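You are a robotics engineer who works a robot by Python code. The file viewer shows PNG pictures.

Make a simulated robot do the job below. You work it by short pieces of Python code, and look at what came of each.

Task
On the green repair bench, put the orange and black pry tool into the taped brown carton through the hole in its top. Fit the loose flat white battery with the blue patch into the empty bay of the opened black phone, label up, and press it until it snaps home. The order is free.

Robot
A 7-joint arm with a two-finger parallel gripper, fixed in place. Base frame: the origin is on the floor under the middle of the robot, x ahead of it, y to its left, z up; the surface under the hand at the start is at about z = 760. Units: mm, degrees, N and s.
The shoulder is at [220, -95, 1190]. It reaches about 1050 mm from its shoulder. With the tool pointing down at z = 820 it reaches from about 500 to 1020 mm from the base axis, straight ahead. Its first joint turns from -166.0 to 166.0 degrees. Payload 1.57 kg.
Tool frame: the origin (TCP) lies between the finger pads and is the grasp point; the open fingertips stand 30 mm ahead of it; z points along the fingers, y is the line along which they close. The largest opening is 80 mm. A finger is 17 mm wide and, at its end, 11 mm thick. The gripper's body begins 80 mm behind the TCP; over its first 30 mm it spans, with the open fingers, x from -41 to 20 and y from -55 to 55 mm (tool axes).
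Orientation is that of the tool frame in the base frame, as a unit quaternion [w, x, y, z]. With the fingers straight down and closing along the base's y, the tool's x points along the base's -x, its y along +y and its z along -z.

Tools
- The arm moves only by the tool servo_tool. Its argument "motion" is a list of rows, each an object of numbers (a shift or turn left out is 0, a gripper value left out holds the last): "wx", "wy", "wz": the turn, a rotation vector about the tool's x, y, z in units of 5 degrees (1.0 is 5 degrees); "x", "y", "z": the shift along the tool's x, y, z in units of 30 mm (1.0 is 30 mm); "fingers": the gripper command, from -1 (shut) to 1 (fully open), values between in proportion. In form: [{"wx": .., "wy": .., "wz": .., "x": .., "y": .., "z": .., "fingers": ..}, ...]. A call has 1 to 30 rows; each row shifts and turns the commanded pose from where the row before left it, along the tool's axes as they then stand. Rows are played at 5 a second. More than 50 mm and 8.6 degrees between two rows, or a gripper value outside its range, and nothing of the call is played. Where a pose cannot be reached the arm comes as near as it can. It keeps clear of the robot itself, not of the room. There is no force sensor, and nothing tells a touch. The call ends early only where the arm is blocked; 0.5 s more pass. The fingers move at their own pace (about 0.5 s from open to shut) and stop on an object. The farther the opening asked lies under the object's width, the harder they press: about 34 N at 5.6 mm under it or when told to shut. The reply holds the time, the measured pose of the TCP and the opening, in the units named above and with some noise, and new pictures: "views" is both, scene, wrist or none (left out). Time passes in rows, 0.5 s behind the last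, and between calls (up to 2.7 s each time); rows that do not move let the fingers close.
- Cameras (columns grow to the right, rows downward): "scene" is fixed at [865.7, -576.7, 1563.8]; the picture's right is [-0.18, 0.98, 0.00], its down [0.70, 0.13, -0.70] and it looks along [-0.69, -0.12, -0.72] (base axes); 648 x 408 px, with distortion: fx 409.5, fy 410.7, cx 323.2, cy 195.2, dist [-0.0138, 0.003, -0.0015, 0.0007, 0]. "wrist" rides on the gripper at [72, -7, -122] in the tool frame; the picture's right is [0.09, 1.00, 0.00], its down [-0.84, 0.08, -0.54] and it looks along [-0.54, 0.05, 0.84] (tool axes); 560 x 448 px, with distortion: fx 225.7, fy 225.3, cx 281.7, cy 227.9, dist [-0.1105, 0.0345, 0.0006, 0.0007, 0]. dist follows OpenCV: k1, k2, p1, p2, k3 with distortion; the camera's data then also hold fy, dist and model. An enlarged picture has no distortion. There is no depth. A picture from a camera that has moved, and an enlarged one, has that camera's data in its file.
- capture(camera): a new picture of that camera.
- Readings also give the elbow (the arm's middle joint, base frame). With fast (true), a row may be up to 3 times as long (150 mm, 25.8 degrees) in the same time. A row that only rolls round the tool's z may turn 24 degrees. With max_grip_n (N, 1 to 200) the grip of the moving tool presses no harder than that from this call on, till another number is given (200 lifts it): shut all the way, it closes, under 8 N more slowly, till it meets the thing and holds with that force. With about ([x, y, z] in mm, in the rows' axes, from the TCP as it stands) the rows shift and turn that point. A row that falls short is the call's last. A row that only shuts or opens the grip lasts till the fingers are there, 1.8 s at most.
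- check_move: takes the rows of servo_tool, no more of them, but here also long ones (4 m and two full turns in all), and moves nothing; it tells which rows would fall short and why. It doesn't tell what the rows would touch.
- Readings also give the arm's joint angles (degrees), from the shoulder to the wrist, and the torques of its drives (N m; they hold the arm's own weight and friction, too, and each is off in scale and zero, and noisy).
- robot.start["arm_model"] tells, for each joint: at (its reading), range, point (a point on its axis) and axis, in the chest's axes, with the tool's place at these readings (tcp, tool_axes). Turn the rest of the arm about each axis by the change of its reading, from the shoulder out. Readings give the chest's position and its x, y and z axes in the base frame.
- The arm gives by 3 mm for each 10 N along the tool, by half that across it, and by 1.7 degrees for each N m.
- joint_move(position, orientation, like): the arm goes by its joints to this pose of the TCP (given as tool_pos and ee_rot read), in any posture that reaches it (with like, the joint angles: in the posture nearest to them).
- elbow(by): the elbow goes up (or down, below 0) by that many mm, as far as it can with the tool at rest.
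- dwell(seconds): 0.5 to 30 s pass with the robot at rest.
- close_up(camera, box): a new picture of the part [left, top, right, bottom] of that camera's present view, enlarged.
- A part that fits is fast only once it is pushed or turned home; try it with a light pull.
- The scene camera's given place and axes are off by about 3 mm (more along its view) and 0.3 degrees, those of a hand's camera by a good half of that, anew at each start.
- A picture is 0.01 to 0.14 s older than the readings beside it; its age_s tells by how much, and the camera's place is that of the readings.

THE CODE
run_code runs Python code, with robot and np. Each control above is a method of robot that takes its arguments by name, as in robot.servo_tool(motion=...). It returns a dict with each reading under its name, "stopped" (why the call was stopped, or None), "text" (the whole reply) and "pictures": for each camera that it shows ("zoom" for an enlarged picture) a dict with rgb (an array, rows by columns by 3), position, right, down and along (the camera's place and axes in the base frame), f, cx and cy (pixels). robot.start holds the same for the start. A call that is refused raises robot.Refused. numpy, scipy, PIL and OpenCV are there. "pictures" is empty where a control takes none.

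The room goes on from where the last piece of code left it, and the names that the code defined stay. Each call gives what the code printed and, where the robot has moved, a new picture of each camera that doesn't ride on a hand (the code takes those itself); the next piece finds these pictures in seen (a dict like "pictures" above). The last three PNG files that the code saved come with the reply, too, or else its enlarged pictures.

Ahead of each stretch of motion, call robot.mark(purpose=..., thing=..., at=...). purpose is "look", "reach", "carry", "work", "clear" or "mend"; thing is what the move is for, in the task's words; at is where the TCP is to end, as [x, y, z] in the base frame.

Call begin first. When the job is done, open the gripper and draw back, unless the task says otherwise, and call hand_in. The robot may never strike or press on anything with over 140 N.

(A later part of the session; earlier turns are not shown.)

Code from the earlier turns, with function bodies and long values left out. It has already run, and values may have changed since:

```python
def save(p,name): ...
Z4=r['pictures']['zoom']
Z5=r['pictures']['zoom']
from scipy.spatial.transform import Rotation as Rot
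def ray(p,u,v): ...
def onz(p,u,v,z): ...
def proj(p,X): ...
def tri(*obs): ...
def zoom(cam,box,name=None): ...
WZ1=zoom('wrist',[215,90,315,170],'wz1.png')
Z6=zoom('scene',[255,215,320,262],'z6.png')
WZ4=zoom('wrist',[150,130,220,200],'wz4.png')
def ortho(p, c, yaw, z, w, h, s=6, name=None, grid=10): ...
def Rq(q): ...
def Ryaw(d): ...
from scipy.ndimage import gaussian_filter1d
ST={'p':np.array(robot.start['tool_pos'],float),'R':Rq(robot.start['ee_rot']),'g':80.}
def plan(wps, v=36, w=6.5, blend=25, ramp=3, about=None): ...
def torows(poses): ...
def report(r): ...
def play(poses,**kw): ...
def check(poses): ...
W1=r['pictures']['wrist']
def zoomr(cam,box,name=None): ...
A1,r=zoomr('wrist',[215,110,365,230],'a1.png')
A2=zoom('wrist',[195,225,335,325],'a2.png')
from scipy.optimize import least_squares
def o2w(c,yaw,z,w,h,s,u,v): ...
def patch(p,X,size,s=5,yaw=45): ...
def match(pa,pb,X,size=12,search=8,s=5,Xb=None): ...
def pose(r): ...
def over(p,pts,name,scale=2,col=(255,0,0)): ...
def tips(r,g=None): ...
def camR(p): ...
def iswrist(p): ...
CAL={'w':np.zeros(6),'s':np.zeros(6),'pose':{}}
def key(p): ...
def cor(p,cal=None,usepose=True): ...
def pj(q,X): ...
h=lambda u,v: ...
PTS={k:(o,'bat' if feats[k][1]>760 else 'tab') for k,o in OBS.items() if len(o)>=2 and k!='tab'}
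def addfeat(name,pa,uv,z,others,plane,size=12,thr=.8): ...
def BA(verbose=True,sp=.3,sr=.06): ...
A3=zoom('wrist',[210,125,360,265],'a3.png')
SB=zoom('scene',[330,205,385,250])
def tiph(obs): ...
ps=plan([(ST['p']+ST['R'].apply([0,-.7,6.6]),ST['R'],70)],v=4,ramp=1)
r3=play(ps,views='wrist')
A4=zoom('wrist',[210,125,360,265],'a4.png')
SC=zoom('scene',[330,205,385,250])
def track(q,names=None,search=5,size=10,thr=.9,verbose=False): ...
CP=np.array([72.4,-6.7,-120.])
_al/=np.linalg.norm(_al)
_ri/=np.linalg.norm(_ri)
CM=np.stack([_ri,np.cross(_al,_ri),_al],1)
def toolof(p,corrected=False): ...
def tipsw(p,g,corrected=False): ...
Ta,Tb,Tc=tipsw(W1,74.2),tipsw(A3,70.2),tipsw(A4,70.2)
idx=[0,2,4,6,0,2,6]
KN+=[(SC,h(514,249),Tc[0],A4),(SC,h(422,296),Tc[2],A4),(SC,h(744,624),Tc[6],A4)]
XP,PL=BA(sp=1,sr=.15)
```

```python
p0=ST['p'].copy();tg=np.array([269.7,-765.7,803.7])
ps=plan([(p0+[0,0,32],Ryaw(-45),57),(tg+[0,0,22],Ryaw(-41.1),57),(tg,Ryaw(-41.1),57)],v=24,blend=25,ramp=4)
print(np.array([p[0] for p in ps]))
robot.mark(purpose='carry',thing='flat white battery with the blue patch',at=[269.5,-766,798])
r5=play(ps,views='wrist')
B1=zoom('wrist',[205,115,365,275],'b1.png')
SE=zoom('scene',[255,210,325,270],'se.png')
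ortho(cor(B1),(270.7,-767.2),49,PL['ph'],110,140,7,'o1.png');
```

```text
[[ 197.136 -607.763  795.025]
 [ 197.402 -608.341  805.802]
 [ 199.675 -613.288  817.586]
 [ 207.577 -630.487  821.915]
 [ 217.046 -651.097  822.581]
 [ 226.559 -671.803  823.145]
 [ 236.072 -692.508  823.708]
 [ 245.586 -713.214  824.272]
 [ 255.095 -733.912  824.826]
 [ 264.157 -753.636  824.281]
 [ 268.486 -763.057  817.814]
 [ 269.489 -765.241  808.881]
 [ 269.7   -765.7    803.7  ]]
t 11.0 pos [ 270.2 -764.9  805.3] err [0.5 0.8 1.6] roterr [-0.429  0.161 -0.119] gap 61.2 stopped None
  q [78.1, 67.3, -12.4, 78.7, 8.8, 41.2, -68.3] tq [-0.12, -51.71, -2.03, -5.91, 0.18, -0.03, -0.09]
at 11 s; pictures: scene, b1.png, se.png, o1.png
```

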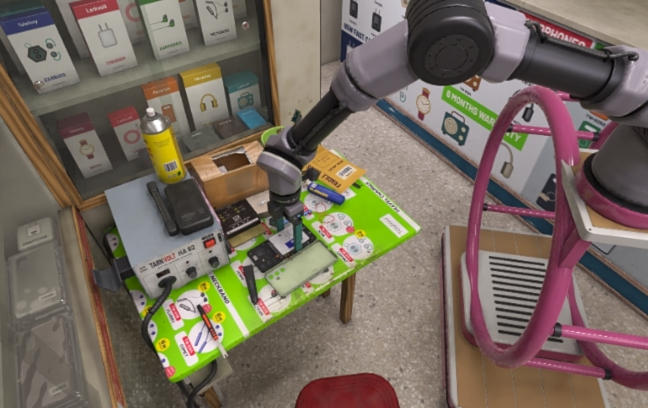

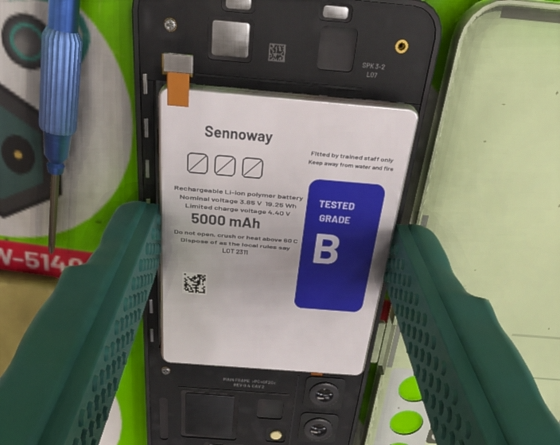

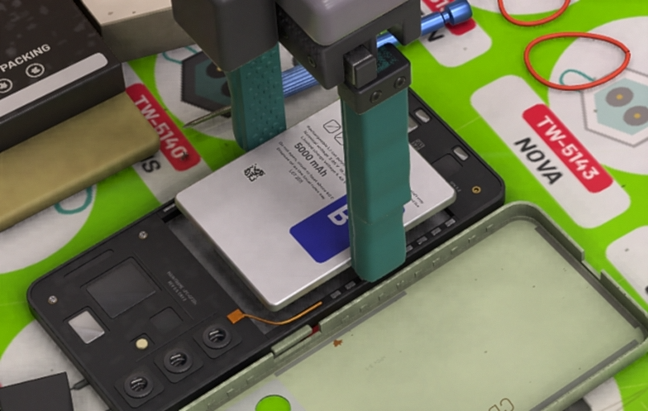

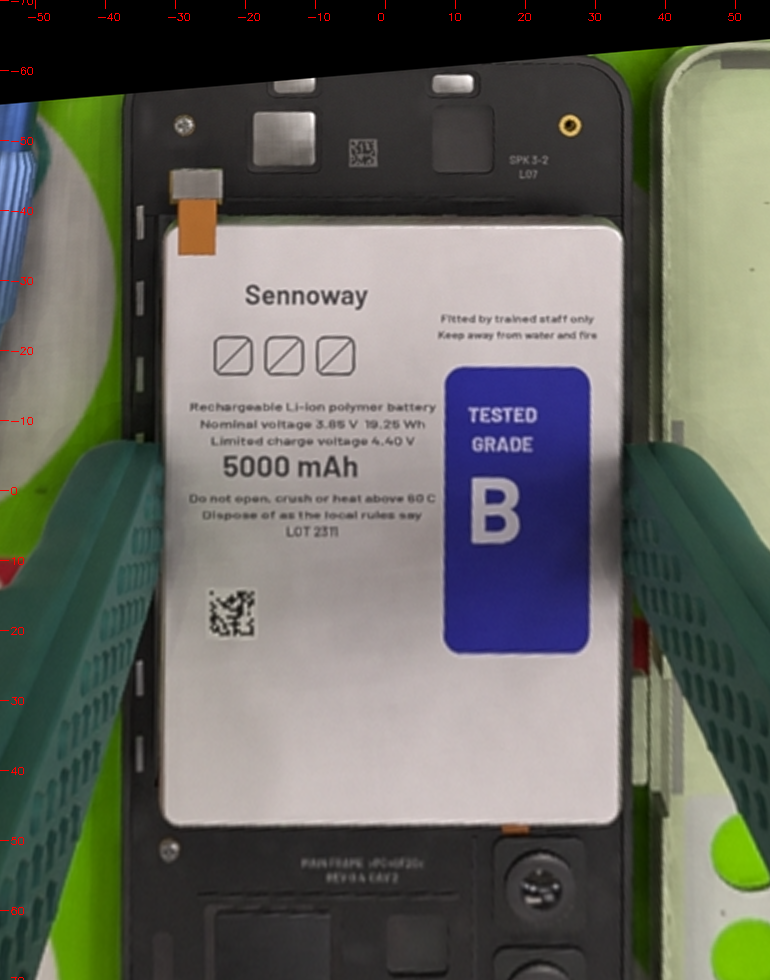

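```python
B2=zoom('wrist',[235,95,345,185],'b2.png');B3=zoom('wrist',[230,205,330,285],'b3.png')
phn=[k for k in PTS if PTS[k][1]=='ph']
print(track(B1,phn+['5140'] if '5140' in PTS else phn,size=6,thr=.8,verbose=True))
zp=PL['ph']
print(addfeat('spk',B1,(373,70),zp,[WZ4,Z6,A2],'ph',8,.75),addfeat('mf',B1,(248,384),zp,[WZ4,Z4,Z6],'ph',10,.7),addfeat('dot',B1,(275,436),zp,[WZ4,Z4,Z6],None,4),addfeat('clipL',B1,(149,299),zp,[WZ4,Z6],'ph',6,.8))
XP,PL=BA(sp=1,sr=.15)
zp=PL['ph']
for k in PTS:
    if PTS[k][1]=='ph':print(k,XP[k],[np.round(pj(cor(o[0]),XP[k])[0]-o[1:],1).tolist() for o in PTS[k][0]])
C0=np.array([270.7,-767.2]);a=np.radians(49);EX=np.array([np.cos(a),np.sin(a),0]);EY=np.array([np.sin(a),-np.cos(a),0])
def edge(p,z,c,yaw,side,pos,rng,half=2.,s=10,sign=0,ch=None):
    # find edge near pos (mm) ; side 'v': vertical edge at x=pos for y in rng ; 'h': horizontal
    im=ortho(p,c,yaw,z,130,150,s,grid=0).astype('f4');im=im.mean(2) if ch is None else im[...,ch]
    if side=='h':im=im.T
    H,W=im.shape;out=[]
    for t in np.arange(rng[0],rng[1],2.):
        r0=int(H/2+t*s);prof=im[r0:r0+2*s].mean(0);g=gaussian_filter1d(prof,1.5,order=1);g=abs(g) if sign==0 else g*sign
        a0=int(W/2+(pos-half)*s);seg=g[a0:a0+int(2*half*s)];i=int(np.argmax(seg))
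        d=.5*(seg[i-1]-seg[i+1])/(seg[i-1]-2*seg[i]+seg[i+1]) if 0<i<len(seg)-1 else 0
        out.append((t+1,(a0+i+d-W/2)/s))
    out=np.array(out);k=np.polyfit(out[:,0],out[:,1],1)
    return round(k[1],2),round(np.degrees(k[0]),2),round(np.std(out[:,1]-np.polyval(k,out[:,0])),2)
for nm,p in [('WZ4',WZ4),('Z6',Z6),('A2',A2)]:
    q=cor(p);print(nm,'top',edge(q,zp,C0,49,'h',-41,(-10,28),sign=1),'right',edge(q,zp,C0,49,'v',31,(-38,15),half=1.5,sign=-1),'bottom',edge(q,zp,C0,49,'h',41,(-28,15),sign=1 if nm=='WZ4' else -1),'left',edge(q,zp,C0,49,'v',-32,(-38,38),half=1.5,sign=1 if nm!='Z6' else -1))
ortho(cor(Z6),C0,49,zp,90,100,8,'o3.png');
```

```text
goldscrew 0.88 [-7.082  7.204]
phqr 0.96 [-5.537  7.286]
scr 0.91 [-2.871  2.914]
txt 0.98 [-3.746  2.385]
gold 0.38 [1.016 6.547]
4
4 4 4 1
cost 25.192168907190677 341 max 2.0606982735642636 
w [-0.795 -0.337  2.013 -0.044 -0.097  0.172] 
s [-1.569  0.127  6.618 -0.053  0.279 -0.066] 
planes {'bat': np.float64(764.4181884666472), 'ph': np.float64(766.4985722826215), 'tab': np.float64(760.2619943824782)} [0.563 0.584 0.577] 
pose {(np.float64(112.0), np.float64(-574.4), np.float64(1230.4)): array([ 1.134, -0.466, -0.804, -0.   , -0.045, -0.033]), (np.float64(140.3), np.float64(-562.0), np.float64(965.5)): array([-0.396,  0.297,  0.782, -0.005,  0.042, -0.051]), (np.float64(140.8), np.float64(-561.9), np.float64(912.4)): array([-0.211, -0.46 , -0.205, -0.054,  0.054,  0.121]), (np.float64(142.0), np.float64(-561.2), np.float64(919.0)): array([ 0.14 , -0.338, -0.181, -0.025, -0.067,  0.059]), (np.float64(211.0), np.float64(-721.6), np.float64(925.7)): array([-0.425,  1.375,  0.594,  0.051, -0.002, -0.014])}
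goldscrew [ 248.579 -711.559  766.537] [[0.0, -0.3], [0.3, -0.3], [-0.5, 0.3], [0.1, 0.0]]
phqr [ 232.215 -736.688  766.496] [[0.0, 0.0], [0.1, 0.0], [-0.1, -0.1], [0.0, -0.1]]
scr [ 289.62  -822.992  766.508] [[0.1, 0.2], [-0.1, 0.0], [-0.1, -0.1]]
scr2 [ 212.062 -753.434  766.509] [[0.1, 0.2], [-0.1, -0.2]]
txt [ 308.495 -803.587  766.488] [[-0.0, -0.1], [0.1, 0.0], [0.0, 0.2]]
gold [ 219.549 -758.219  766.472] [[0.2, -0.4], [-0.2, 0.4]]
spk [ 249.115 -719.715  766.493] [[0.1, -0.1], [0.0, 0.0], [-0.3, -0.1], [0.1, 0.0]]
mf [ 309.894 -804.749  766.486] [[0.1, 0.1], [0.1, 0.1], [0.1, -0.1], [-0.1, -0.1]]
WZ4 top (np.float64(-40.59), np.float64(0.01), np.float64(0.01)) right (np.float64(31.59), np.float64(-0.07), np.float64(0.02)) bottom (np.float64(41.71), np.float64(0.02), np.float64(0.01)) left (np.float64(-31.78), np.float64(-0.06), np.float64(0.01))
Z6 top (np.float64(-39.1), np.float64(-0.0), np.float64(0.0)) right (np.float64(31.71), np.float64(-0.04), np.float64(0.02)) bottom (np.float64(41.84), np.float64(-0.01), np.float64(0.01)) left (np.float64(-32.27), np.float64(0.04), np.float64(0.2))
A2 top (np.float64(-40.58), np.float64(0.01), np.float64(0.03)) right (np.float64(31.61), np.float64(-0.07), np.float64(0.02)) bottom (np.float64(40.95), np.float64(2.04), np.float64(1.25)) left (np.float64(-31.05), np.float64(0.11), np.float64(0.85))
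at 11 s; pictures: b2.png, b3.png, o3.png
```

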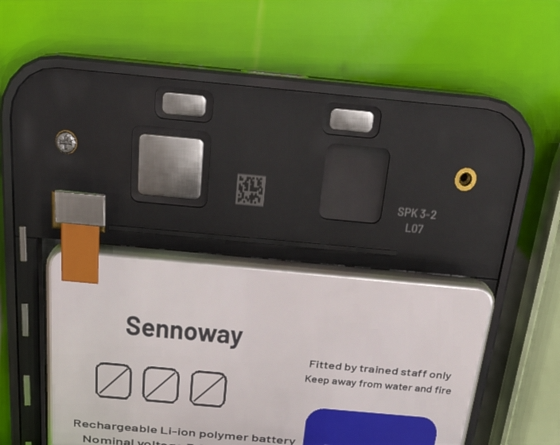

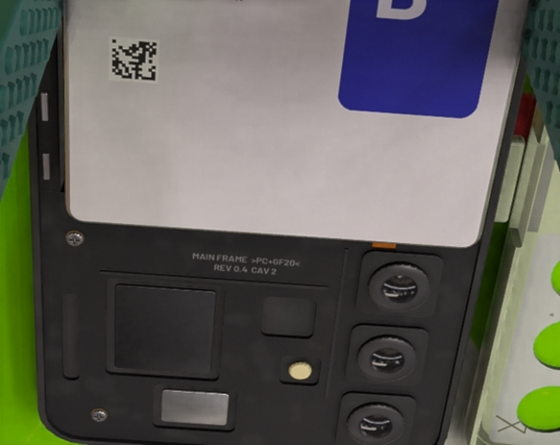

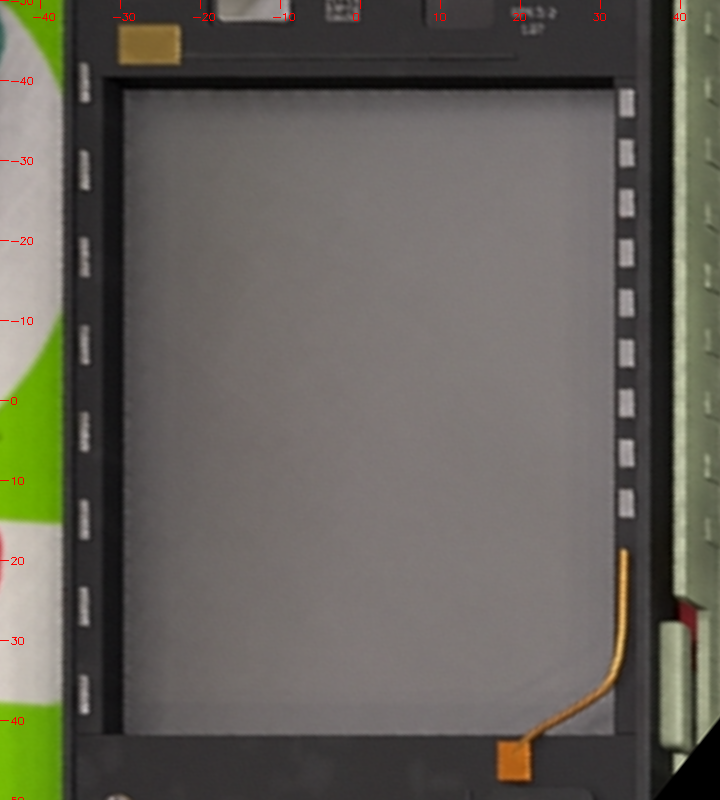

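```python
zb=PL['bat'];q=cor(A4);cb=np.array([198,-608.7])
e=[edge(q,zb,cb,45,'h',-40,(-18,26),half=1.2,sign=1),edge(q,zb,cb,45,'v',30.5,(-36,-14),half=1.5),edge(q,zb,cb,45,'h',39.5,(-26,26),half=1.5,sign=-1),edge(q,zb,cb,45,'v',-30,(-36,-14),half=1.5)];print(e)
q=cor(A1);e1=[edge(q,zb,cb,45,'h',-40,(-18,26),half=1.2,sign=1),edge(q,zb,cb,45,'v',30.5,(-36,36),half=1.5),edge(q,zb,cb,45,'h',39.5,(-26,26),half=1.5,sign=-1),edge(q,zb,cb,45,'v',-30,(-36,36),half=1.5)];print(e1)
ortho(cor(A4),cb,45,zb,80,100,10,'o1.png');ortho(cor(Z5),cb,45,zb,80,100,10,'o2.png');
```

```text
[(np.float64(-39.64), np.float64(-0.06), np.float64(0.01)), (np.float64(30.25), np.float64(-0.32), np.float64(0.02)), (np.float64(39.21), np.float64(0.05), np.float64(0.05)), (np.float64(-30.07), np.float64(-0.29), np.float64(0.05))]
[(np.float64(-39.58), np.float64(-0.09), np.float64(0.01)), (np.float64(30.29), np.float64(-0.18), np.float64(0.1)), (np.float64(39.22), np.float64(-0.0), np.float64(0.03)), (np.float64(-29.93), np.float64(0.01), np.float64(0.06))]
at 11 s; pictures: o1.png, o2.png
```

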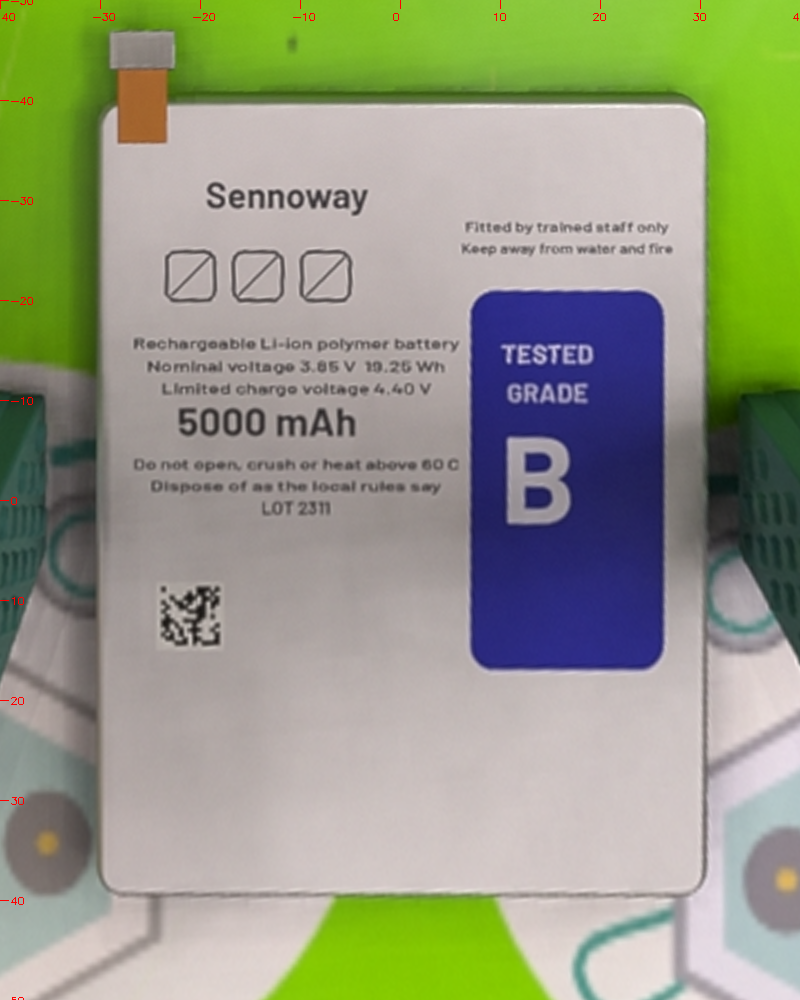

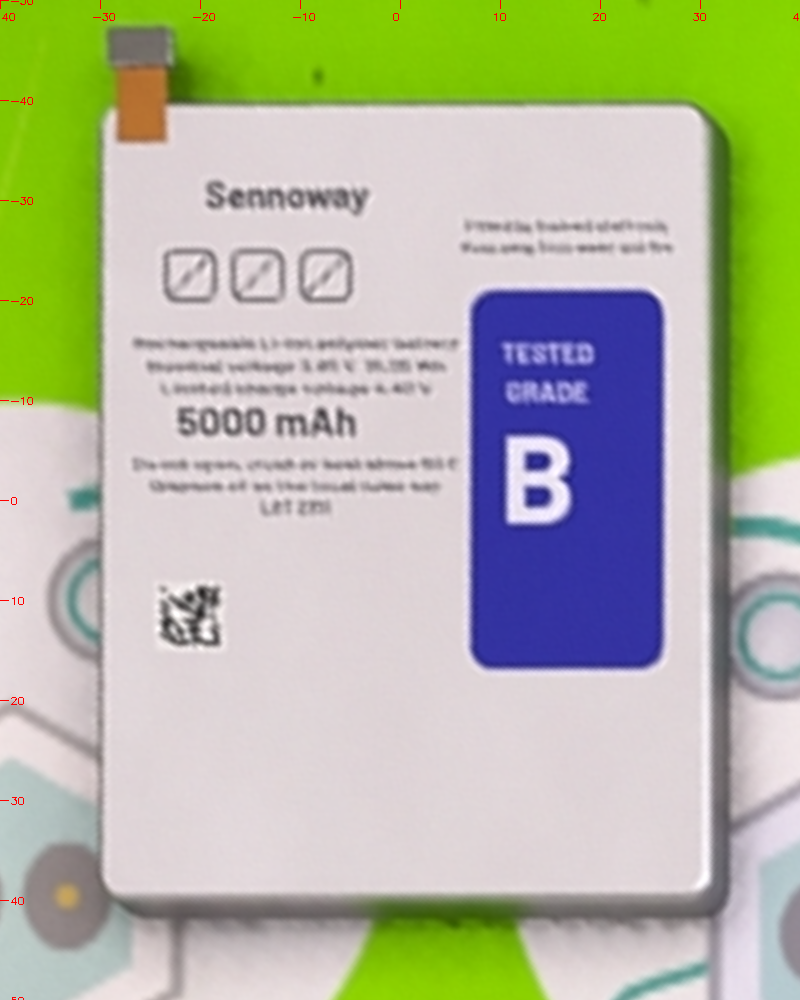

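```python
E45x=np.array([.70711,.70711,0]);E45y=np.array([.70711,-.70711,0])
BC0=np.array([198,-608.7,zb])+.15*E45x-.2*E45y;REFB=cor(A4)
BF=[(-21,11.5),(14,-2),(-14,-22.5),(-11,-30.5),(-25.5,-37),(25,-19.5),(8.5,15.5),(25,15.5),(-13,-8),(15,-13),(-10,0),(16,-26)]
BF=[np.array([198,-608.7,zb])+a*E45x+b*E45y for a,b in BF]
BAY=np.array([*C0,zp])-.22*EX+.6*EY
def batfit(pics,x0,it=3):
    x=np.array(x0,float)
    def T(x): return Rot.from_rotvec(np.radians(x[3]*EX+x[4]*EY+np.array([0,0,x[5]])))*Rot.from_euler('z',4.0,degrees=True),BAY+x[0]*EX+x[1]*EY+np.array([0,0,x[2]])
    for i in range(it):
        R,t=T(x);v=dict(REFB);v['position']=R.apply(REFB['position']-BC0)+t
        for k in('right','down','along'):v[k]=R.apply(REFB[k])
        ob=[]
        for p in pics:
            q=cor(p)
            for X in BF:
                Y=R.apply(X-BC0)+t;u,w=proj(q,Y)[0]
                if not(15<u<q['rgb'].shape[1]-15 and 15<w<q['rgb'].shape[0]-15):continue
                m,sc=match(v,q,Y,size=7,search=4 if i==0 else 2)
                if sc>.8:ob.append((q,X,m))
        def res(x):
            R,t=T(x);return np.concatenate([pj(q,R.apply(X-BC0)+t)[0]-m for q,X,m in ob])
        s=least_squares(res,x,loss='soft_l1',f_scale=.5);x=s.x
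    print('n',len(ob),sum(not iswrist(o[0]) for o in ob),'rms',s.fun.std().round(2),'right,down,top over rim, rot(EX,EY,z)',x,'sd',np.sqrt(np.diag(np.linalg.inv(s.jac.T@s.jac)))*.3)
    return x
x=batfit([B1,SE],[0,0,12,0,0,0]);x_=batfit([B1],x)
P,R=toolof(B1,True);print(P,P-ST['p'],np.degrees((R*Ryaw(-41).inv()).as_rotvec()),'tip over rim',P[2]-30-zp)
```

```text
n 17 0 rms 0.06 right,down,top over rim, rot(EX,EY,z) [ 1.567 -2.988 12.589 -0.299 -0.586 -0.237] sd [0.023 0.03  0.056 0.194 0.173 0.056]
n 12 0 rms 0.04 right,down,top over rim, rot(EX,EY,z) [ 1.57  -3.006 12.614 -0.231 -0.644 -0.255] sd [0.026 0.075 0.161 0.227 0.258 0.074]
[ 269.225 -763.607  806.44 ] [-0.475  2.093  2.74 ] [-0.323  0.094 -0.256] tip over rim 9.94192588542137
at 11 s; pictures: none, as the robot has not moved
```

```python
def adjust(d,rv,about=[0,0,30]):
    c=ST['p']+ST['R'].apply(about);Rn=Rot.from_rotvec(np.radians(rv))*ST['R']
    return c+d-Rn.apply(about),Rn
pn,Rn=adjust(-1.57*EX+3.0*EY+[0,0,-6.0],.25*EX+.5*EY+np.array([0,0,.24]))
r6=play(plan([(pn,Rn,57)],v=3,ramp=1),views='wrist')
def look_bay(x0,tag,fit=True):
    global XP,PL
    b=zoom('wrist',[205,105,365,275],'b.png');s=zoom('scene',[260,213,322,265],'s.png')
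    n=track(b,[k for k in PTS if PTS[k][1]=='ph' and k!='gold'],size=6,thr=.85)
    # pose of this picture only, map held fixed
    ob=[(XP[k],o[1:]) for k in PTS for o in PTS[k][0] if o[0] is b]
    def res(e):
        CAL['pose'][key(b)]=e;q=cor(b);return np.concatenate([(pj(q,X)[0]-uv)/.3 for X,uv in ob]+[e[:3]/1.,e[3:]/.15])
    so=least_squares(res,np.zeros(6));CAL['pose'][key(b)]=so.x
    print('phone feats',n,'pose corr',so.x,'rms',(so.fun[:-6]*.3).std())
    x=batfit([b,s],x0) if fit else None
    P,R=toolof(b,True);print('tcp',P,'-cmd',P-ST['p'],np.degrees((R*Ryaw(-41).inv()).as_rotvec()),'tip over rim',P[2]-30-zp)
    return b,s,x
B4,SF,x=look_bay([0,0,6.6,0,0,0],'1')
```

```text
t 12.0 pos [ 270.6 -769.4  798.7] err [-0.262 -0.263  1.001] roterr [-0.327  0.058  0.11 ] gap 61.2 stopped None
  q [78.4, 68.5, -12.1, 76.8, 8.2, 42.9, -69.0] tq [-1.16, -50.68, -2.57, -5.44, 0.02, 0.13, -0.14]
phone feats 7 pose corr [-0.496  1.451  0.974 -0.015 -0.028  0.052] rms 0.07836065276426399
n 17 0 rms 0.06 right,down,top over rim, rot(EX,EY,z) [ 0.214  0.69   7.196 -0.067  0.225  0.298] sd [0.023 0.028 0.052 0.198 0.166 0.055]
tcp [ 270.913 -767.418  801.113] -cmd [0.051 1.719 3.415] [ 0.462 -0.267  0.295] tip over rim 4.614735016551663
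at 12 s; pictures: scene, b.png, s.png
```

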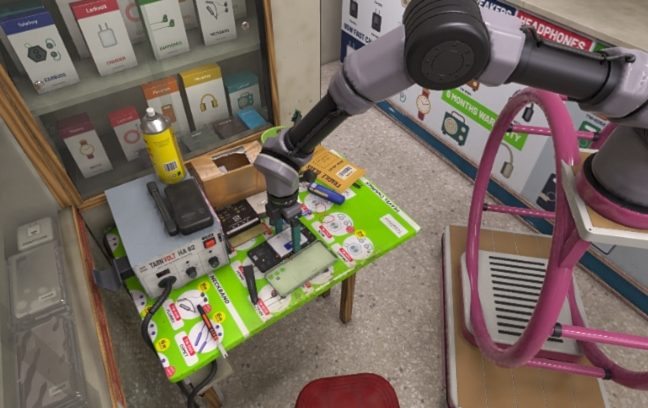

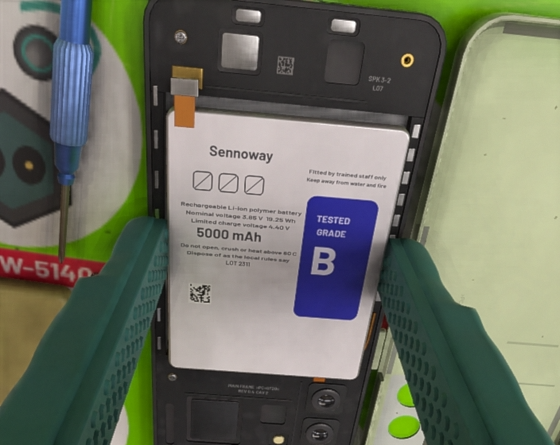

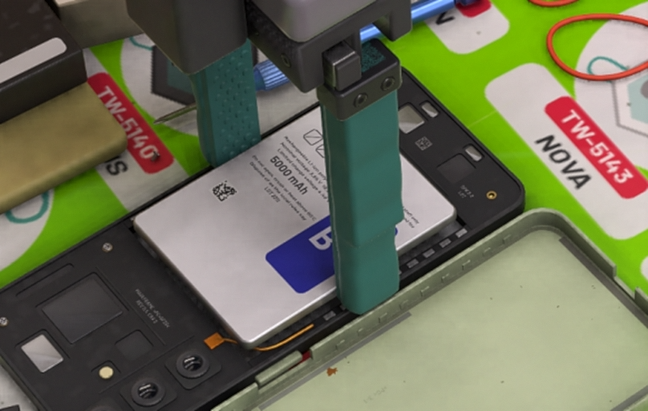

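```python
pn,Rn=adjust(-.25*EX-.55*EY+[0,0,-3.5],np.array([0,0,-.15]))
r7=play(plan([(pn,Rn,57)],v=2,ramp=1),views='wrist')
B5,SG,x=look_bay([0,0,3.7,0,0,0],'2')
```

```text
t 12.8 pos [ 270.6 -766.6  796.8] err [0.318 2.364 2.601] roterr [-0.192 -0.237  0.259] gap 61.2 stopped None
  q [78.7, 68.7, -11.9, 76.7, 8.3, 42.8, -69.2] tq [0.29, -46.99, -2.32, -5.2, -0.09, -0.02, -0.27]
phone feats 7 pose corr [-0.688  0.501  2.297 -0.001 -0.035 -0.078] rms 0.0980400364121563
n 17 0 rms 0.09 right,down,top over rim, rot(EX,EY,z) [-0.193 -0.228  5.242 -0.261  0.385  0.214] sd [0.024 0.029 0.052 0.201 0.168 0.056]
tcp [ 269.861 -767.103  799.152] -cmd [-0.421  1.861  4.953] [ 0.444 -0.462  0.199] tip over rim 2.653467625088183
at 13 s; pictures: scene, b.png, s.png
```

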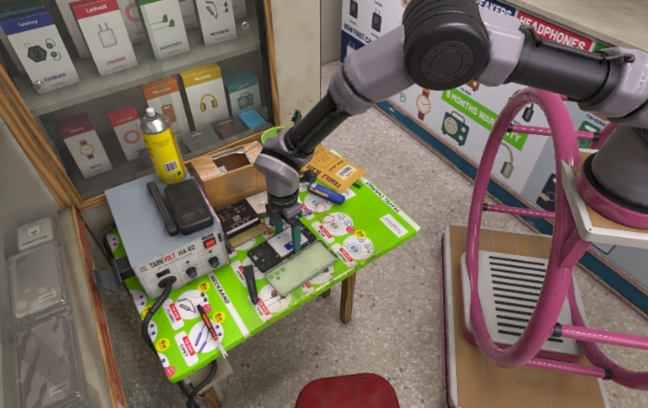

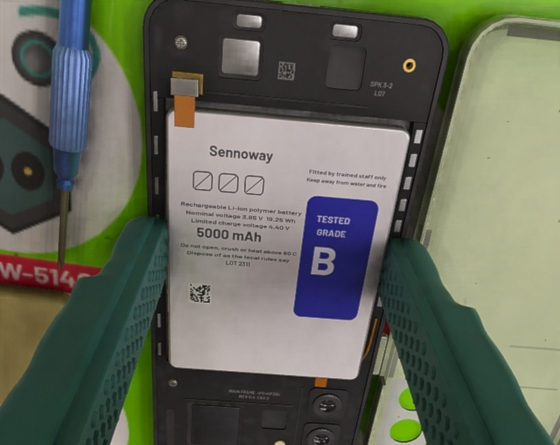

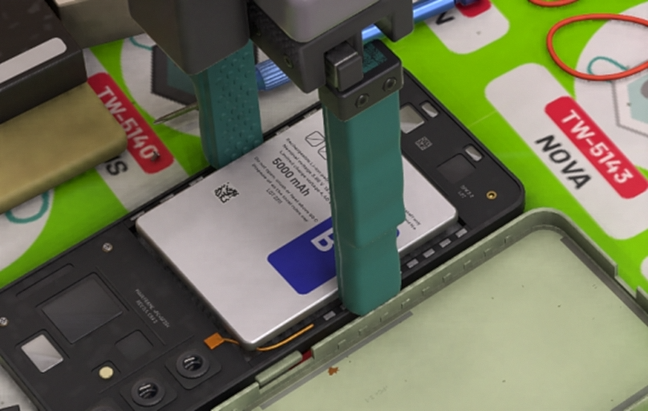

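```python
robot.mark(purpose='carry',thing='flat white battery with the blue patch',at=[270.3,-768,797])
pn=ST['p']+[0,0,1.2]
r8=play([(pn,ST['R'],57),(pn,ST['R'],66.)],views='wrist')
B6,SH,x=look_bay([0,0,1.5,0,0,0],'3')
```

```text
t 13.7 pos [ 270.1 -766.5  796.8] err [-0.182  2.464  1.401] roterr [-0.192 -0.237  0.259] gap 66.5 stopped None
  q [78.8, 68.7, -11.9, 76.6, 8.2, 43.1, -69.3] tq [0.12, -49.77, -2.95, -6.15, -0.05, -0.09, -0.19]
phone feats 7 pose corr [ 0.43   1.555  0.971  0.089 -0.001  0.129] rms 0.09690787875857082
n 18 0 rms 0.72 right,down,top over rim, rot(EX,EY,z) [ 0.145 -0.726  0.862 -0.17  -0.093  0.116] sd [0.031 0.039 0.06  0.269 0.203 0.073]
tcp [ 269.825 -766.386  799.161] -cmd [-0.457  2.578  3.762] [ 0.644 -0.628  0.341] tip over rim 2.6619642149880747
at 14 s; pictures: scene, b.png, s.png
```

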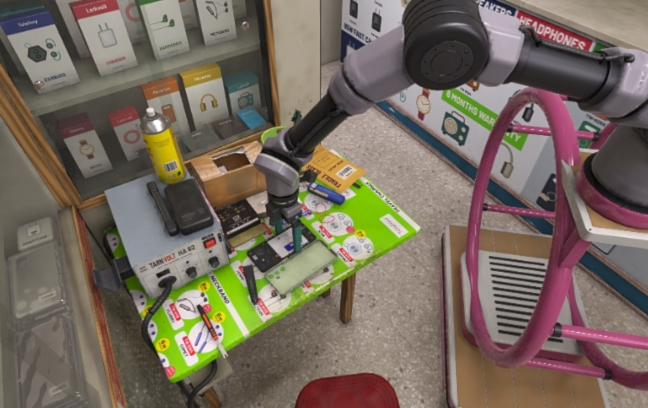

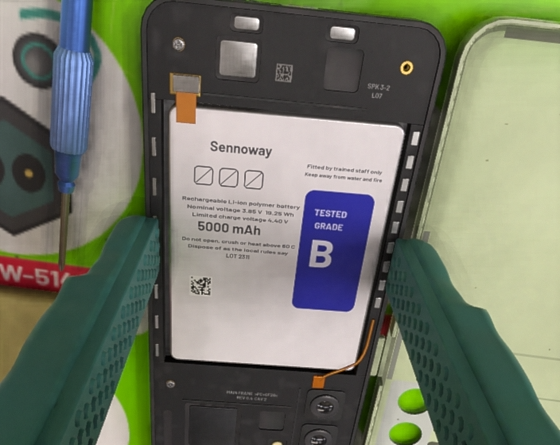

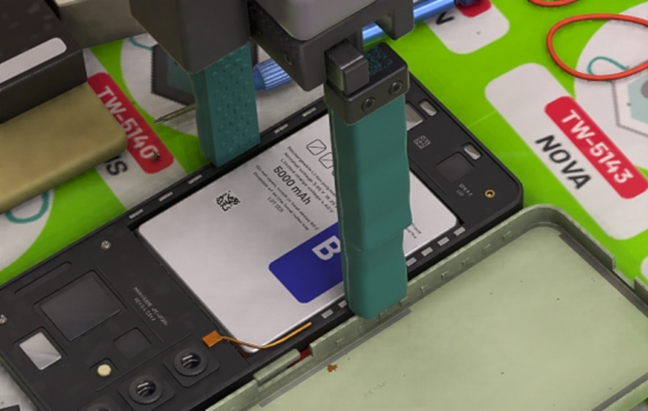

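```python
robot.mark(purpose='work',thing='flat white battery with the blue patch',at=[270.5,-768.5,790])
p0=ST['p'].copy();R_=ST['R'];d=2.0*EY
r9=play([(p0+[0,0,4],R_,66),(p0+[0,0,7]+d*.5,R_,50),(p0+[0,0,7]+d,R_,0),(p0+[0,0,7]+d,R_,0),(p0+[0,0,7]+d,R_,0)],views='wrist')
B7,SI,x=look_bay([0,0,1,0,0,0],'4')
```

```text
t 15.0 pos [ 271.3 -769.9  803.4] err [-0.491  0.376  1.001] roterr [ 0.317 -0.183  0.26 ] gap 0.0 stopped None
  q [78.6, 68.2, -12.1, 76.3, 7.7, 44.2, -69.2] tq [-0.84, -49.77, -1.77, -5.73, -0.03, 0.19, -0.08]
phone feats 5 pose corr [ 0.802  1.395  1.421  0.031 -0.083  0.14 ] rms 0.09427285138505255
n 18 0 rms 0.69 right,down,top over rim, rot(EX,EY,z) [ 0.045 -0.617  0.921  0.013  0.255  0.086] sd [0.053 0.042 0.067 0.177 0.168 0.109]
tcp [ 271.453 -768.041  805.867] -cmd [-0.339  2.236  3.469] [ 0.873 -0.457  0.362] tip over rim 9.368560246065954
at 15 s; pictures: scene, b.png, s.png
```

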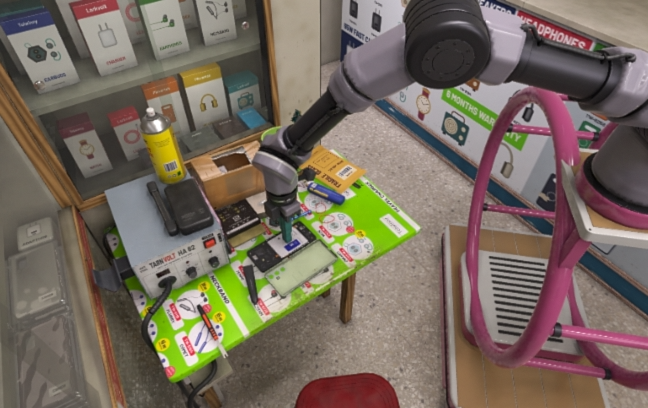

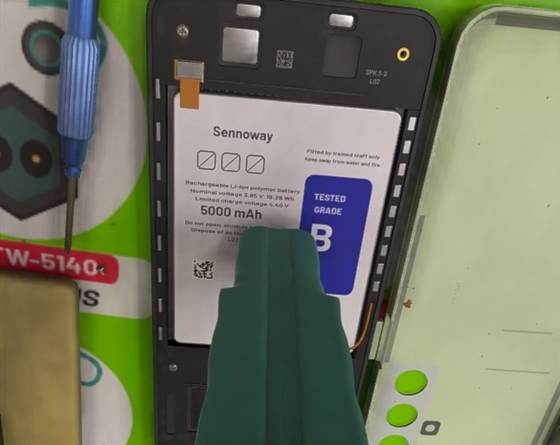

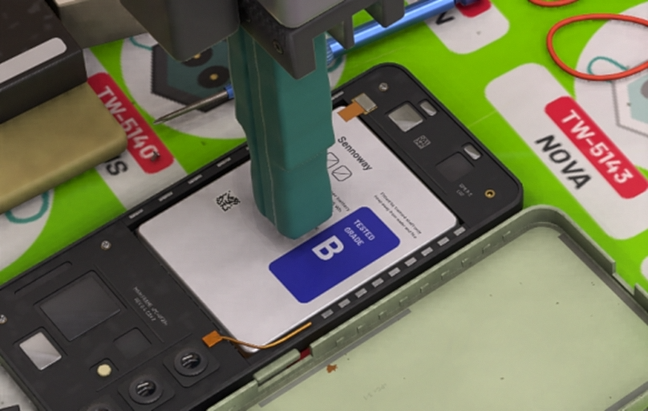

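```python
xw0=batfit([B7],x)
def shift(pa,pb):
    # shifts (mm, right/down in the phone's frame) of battery and phone features between two scene zooms
    out={}
    for nm,a,b,z in [('b_qr',-21,11,.5),('b_senn',-11,-31,.5),('b_tab',-25.5,-38,.5),('b_bl',8.5,15,.5),('b_br',25,15,.5),('b_tr',25,-20,.5),('p_gold',27.3,-52.5,0),('p_qr',-2.2,-48.5,0),('p_scr',-30,50.5,0),('p_dot',9,74,0)]:
        X=BAY+a*EX+b*EY+[0,0,z];m,sc=match(cor(pa),cor(pb),X,size=7,search=3,s=8)
        if sc>.85:d=onz(cor(pb),*m,X[2])-X;out[nm]=np.round([d@EX,d@EY],2).tolist()
    print(out)
p0=ST['p'].copy()
r10=play([(p0+[0,0,-z],R_,0) for z in (4,7.5,10,12,13.5,14.5,14.5)],views='wrist')
B8,SJ,_=look_bay([0,0,1,0,0,0],'5',fit=False);xw1=batfit([B8],xw0);shift(SI,SJ)
```

```text
n 9 0 rms 0.07 right,down,top over rim, rot(EX,EY,z) [ 0.271 -0.632  0.438  0.208 -0.095  0.29 ] sd [0.038 0.084 0.211 0.315 0.342 0.093]
t 16.5 pos [ 272.4 -770.   795.8] err [0.609 0.276 7.901] roterr [-0.26  -0.089  0.152] gap 0.0 stopped None
  q [78.6, 69.2, -12.1, 75.8, 7.9, 43.5, -68.9] tq [-1.29, -38.26, -0.97, -4.19, 0.28, -0.68, -0.06]
phone feats 5 pose corr [-0.324  1.694  0.866  0.053 -0.002  0.088] rms 0.07843334096132581
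tcp [ 271.612 -768.629  798.236] -cmd [-0.179  1.648 10.337] [ 0.561 -0.266  0.334] tip over rim 1.7369864048945374
n 8 0 rms 0.08 right,down,top over rim, rot(EX,EY,z) [-0.207 -0.182  0.394  0.101  0.11   0.338] sd [0.039 0.082 0.201 0.291 0.332 0.093]
{'b_qr': [-0.56, 0.44], 'b_senn': [-0.57, 0.45], 'b_tab': [-0.56, 0.41], 'b_bl': [-0.61, 0.42], 'b_br': [-0.59, 0.43], 'b_tr': [-0.58, 0.45], 'p_gold': [-0.02, 0.07], 'p_qr': [-0.0, 0.07], 'p_scr': [0.01, 0.04], 'p_dot': [-0.01, 0.05]}
at 17 s; pictures: scene, b.png, s.png
```

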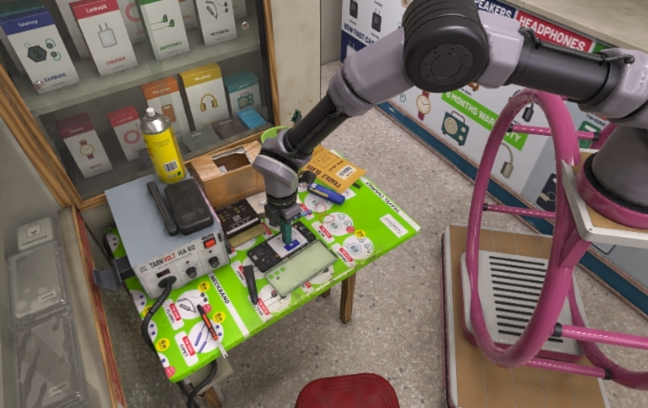

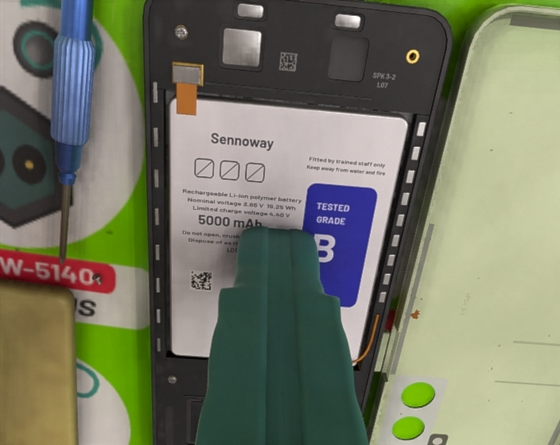

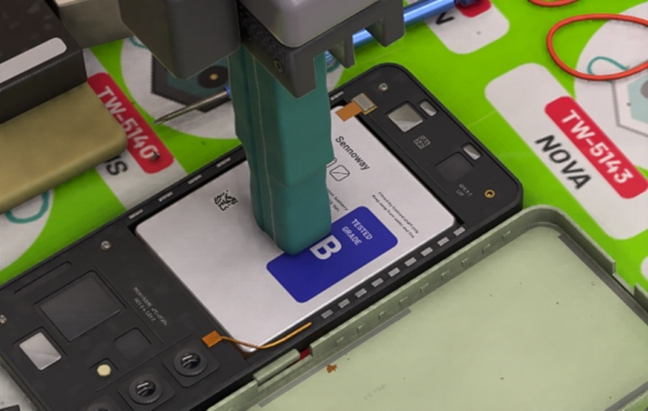

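```python
PF=[(27.3,-52.5),(-2.2,-48.5),(-28,-52.5),(21.5,-46),(-30,50.5),(-2,54),(19.5,45),(33.3,-35),(33.3,-20),(33.3,0),(33.3,12),(-34.5,34),(-34.5,-28)]
def phonefit(p,ref=Z6):
    A=[];Bq=[]
    for a,b in PF:
        X=np.array([*C0,zp])+a*EX+b*EY;ok=True
        for c in (p,ref):
            u,v=proj(cor(c),X)[0];ok&=(12<u<c['rgb'].shape[1]-12 and 12<v<c['rgb'].shape[0]-12)
        if not ok:continue
        m,sc=match(cor(ref),cor(p),X,size=6,search=2,s=8)
        if sc>.88:Y=onz(cor(p),*m,zp);A.append([(X-BAY)@EX,(X-BAY)@EY]);Bq.append([(Y-X)@EX,(Y-X)@EY])
    A=np.array(A);Bq=np.array(Bq)
    f=lambda x:(np.stack([x[0]+np.radians(x[2])*A[:,1],x[1]-np.radians(x[2])*A[:,0]],1)-Bq).ravel()
    s=least_squares(f,[0,0,0],loss='soft_l1',f_scale=.1);return s.x,len(A),s.fun.std()
def batplane(p,zz):
    R=Rot.from_euler('z',4.0,degrees=True);t=BAY+[0,0,zz];v=dict(REFB);v['position']=R.apply(REFB['position']-BC0)+t
    for k in('right','down','along'):v[k]=R.apply(REFB[k])
    A=[];Bq=[]
    for X in BF:
        X=R.apply(X-BC0)+t;m,sc=match(v,cor(p),X,size=7,search=2,s=8)
        if sc>.85:Y=onz(cor(p),*m,X[2]);A.append([(X-BAY)@EX,(X-BAY)@EY]);Bq.append([(Y-X)@EX,(Y-X)@EY])
    A=np.array(A);Bq=np.array(Bq)
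    f=lambda x:(np.stack([x[0]+np.radians(x[2])*A[:,1],x[1]-np.radians(x[2])*A[:,0]],1)-Bq).ravel()
    s=least_squares(f,[0,0,0],loss='soft_l1',f_scale=.1);return s.x,len(A),s.fun.std()
for nm,p in [('SI',SI),('SJ',SJ),('B7',B7),('B8',B8)]:
    a=phonefit(p,Z6 if nm[0]=='S' else WZ4);b=batplane(p,.4);print(nm,a,b,'rel',b[0]-a[0])
B9=zoom('wrist',[240,110,345,195],'b9.png')
ortho(cor(B8),BAY[:2],49,zp,80,100,10,'o1.png');ortho(cor(SJ),BAY[:2],49,zp,80,100,10,'o2.png');
```

```text
SI (array([-1.054, -0.083, -0.15 ]), 8, np.float64(0.03414506242957708)) (array([-0.582, -0.582,  0.173]), 9, np.float64(0.03537538507376663)) rel [ 0.473 -0.499  0.323]
SJ (array([-1.055, -0.018, -0.149]), 8, np.float64(0.04157328724279657)) (array([-1.162, -0.152,  0.149]), 9, np.float64(0.04062681711242651)) rel [-0.106 -0.134  0.298]
B7 (array([-0.015, -0.006, -0.036]), 6, np.float64(0.023697217398029595)) (array([ 0.274, -0.606,  0.307]), 9, np.float64(0.025617271630850574)) rel [ 0.289 -0.599  0.343]
B8 (array([ 0.002, -0.006, -0.018]), 5, np.float64(0.035233482135399403)) (array([-0.21 , -0.176,  0.312]), 8, np.float64(0.022738160735000953)) rel [-0.212 -0.171  0.33 ]
at 17 s; pictures: b9.png, o1.png, o2.png
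```

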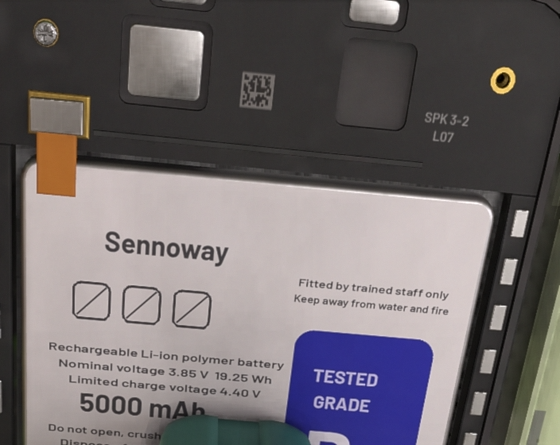

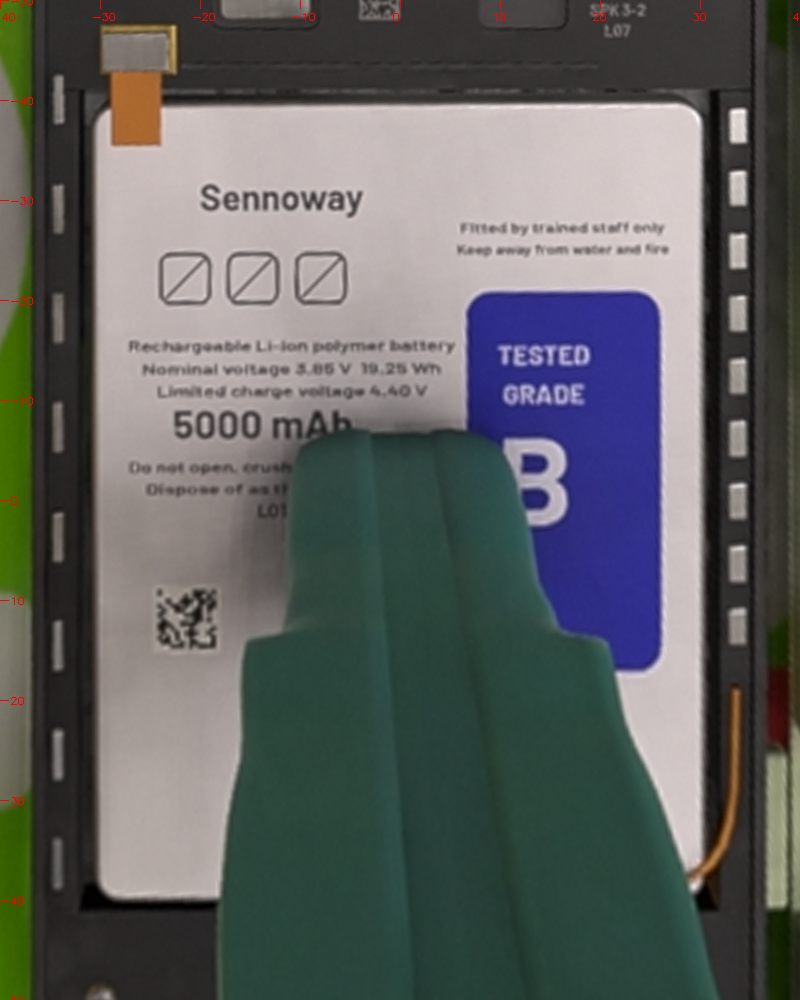

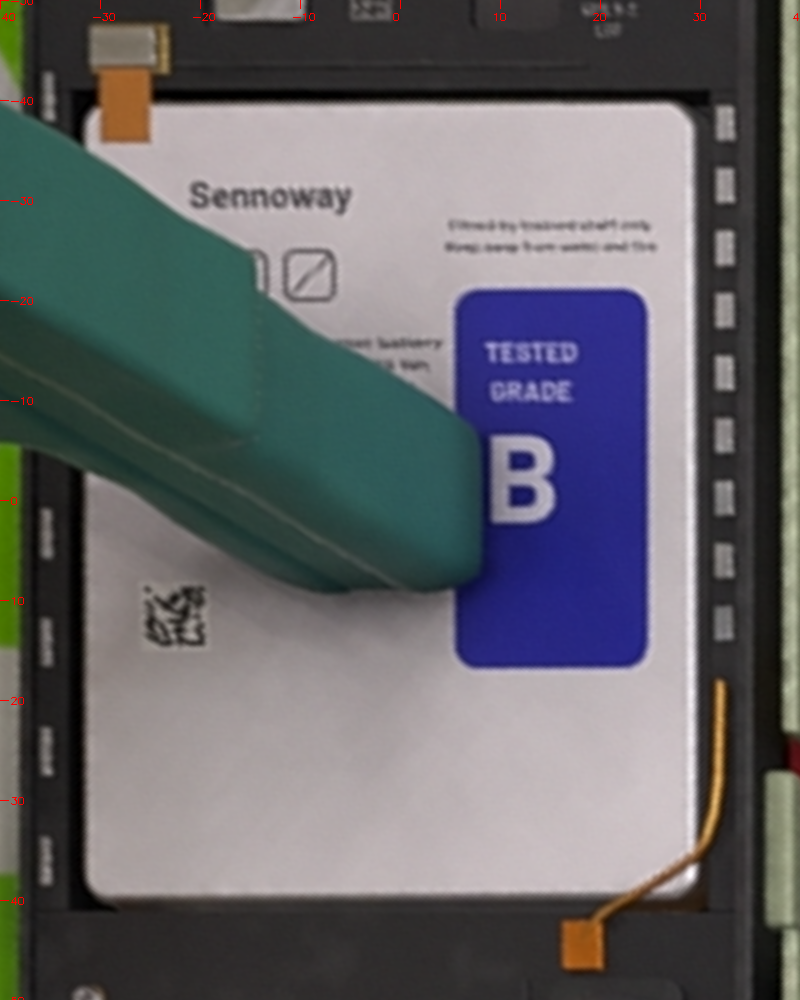

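```python
p0=ST['p'].copy()
r11=play([(p0+[0,0,-z],R_,0) for z in (1.8,3.4,3.4)],views='wrist')
B10,SK,_=look_bay([0,0,1,0,0,0],'6',fit=False);xw2=batfit([B10],xw1);shift(SJ,SK)
for nm,p in [('SK',SK),('B10',B10)]:
    a=phonefit(p,Z6 if nm[0]=='S' else WZ4);b=batplane(p,.4);print(nm,a,b,'rel',b[0]-a[0])
```

```text
t 17.2 pos [ 272.4 -770.1  795.8] err [ 0.609  0.176 11.301] roterr [-0.26  -0.089  0.152] gap 0.0 stopped None
  q [78.6, 69.2, -12.1, 75.6, 7.9, 43.5, -68.9] tq [-0.9, -28.33, -0.96, -4.21, 0.19, -1.42, -0.09]
phone feats 5 pose corr [-0.416  1.875  0.878  0.055 -0.004  0.075] rms 0.0864855820885629
tcp [ 271.586 -768.626  798.256] -cmd [-0.206  1.651 13.758] [ 0.53  -0.254  0.322] tip over rim 1.757871485652231
n 8 0 rms 0.08 right,down,top over rim, rot(EX,EY,z) [-0.224 -0.187  0.425  0.1    0.188  0.326] sd [0.039 0.082 0.2   0.291 0.333 0.094]
{'b_qr': [-0.04, 0.08], 'b_senn': [-0.03, 0.09], 'b_tab': [-0.03, 0.08], 'b_bl': [-0.03, 0.09], 'b_br': [-0.05, 0.07], 'b_tr': [-0.03, 0.1], 'p_gold': [-0.04, 0.1], 'p_qr': [-0.04, 0.12], 'p_scr': [-0.06, 0.14], 'p_dot': [-0.01, 0.08]}
SK (array([-1.105,  0.075, -0.15 ]), 8, np.float64(0.05115807868731097)) (array([-1.209, -0.065,  0.156]), 9, np.float64(0.04312425830444517)) rel [-0.104 -0.141  0.306]
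B10 (array([-0.015, -0.017, -0.039]), 5, np.float64(0.04817474003264917)) (array([-0.229, -0.17 ,  0.28 ]), 8, np.float64(0.024309562858447795)) rel [-0.214 -0.153  0.319]
at 17 s; pictures: scene, b.png, s.png
```

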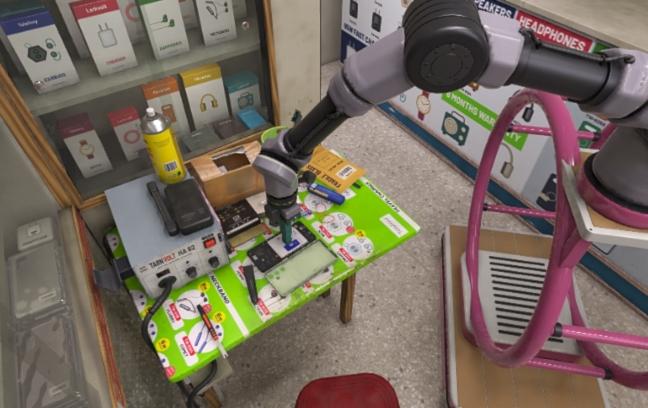

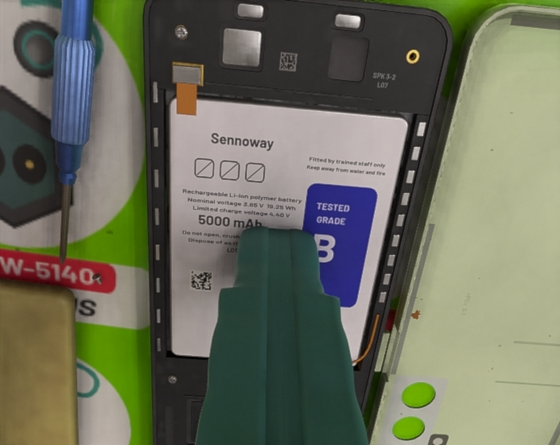

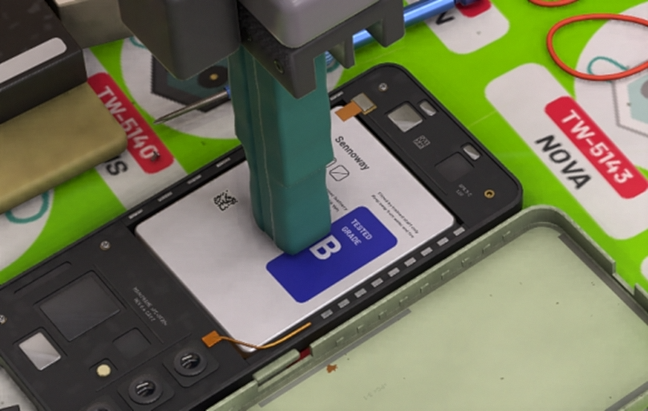

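```python
p0=ST['p'].copy()
r12=play([(p0+[0,0,4],R_,0),(p0+[0,0,7.8],R_,0),(p0+[0,0,7.8]+1.3*EX,R_,0),(p0+[0,0,7.8]+2.6*EX,R_,0)],views='wrist')
B11,SL,_=look_bay([0,0,1,0,0,0],'7',fit=False);shift(SK,SL)
for nm,p in [('SL',SL),('B11',B11)]:
    a=phonefit(p,Z6 if nm[0]=='S' else WZ4);b=batplane(p,.4);print(nm,a,b,'rel',b[0]-a[0])
```

```text
t 18.1 pos [ 272.5 -770.1  795.9] err [-0.997 -1.786  3.601] roterr [-0.219  0.018  0.153] gap 0.0 stopped None
  q [78.5, 69.0, -12.1, 76.0, 7.9, 43.2, -68.7] tq [-2.31, -42.38, -1.23, -3.5, 0.3, 1.0, -0.18]
phone feats 5 pose corr [-0.357  1.811  0.822  0.089  0.015  0.058] rms 0.08654713199779193
tcp [ 271.65  -768.589  798.238] -cmd [-1.847 -0.275  5.94 ] [ 0.485 -0.162  0.317] tip over rim 1.739656702279376
{'b_qr': [-0.1, 0.04], 'b_senn': [-0.12, 0.04], 'b_tab': [-0.13, 0.04], 'b_bl': [-0.1, 0.04], 'b_br': [-0.09, 0.06], 'b_tr': [-0.11, 0.03], 'p_gold': [-0.1, 0.01], 'p_qr': [-0.11, 0.05], 'p_scr': [-0.08, -0.01], 'p_dot': [-0.07, 0.05]}
SL (array([-1.196,  0.112, -0.145]), 8, np.float64(0.03956023492453934)) (array([-1.303, -0.023,  0.154]), 9, np.float64(0.03884337193574899)) rel [-0.108 -0.135  0.299]
B11 (array([-0.014, -0.016, -0.04 ]), 5, np.float64(0.023605930909948378)) (array([-0.226, -0.191,  0.298]), 8, np.float64(0.02384726851785821)) rel [-0.212 -0.175  0.338]
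at 18 s; pictures: scene, b.png, s.png
```

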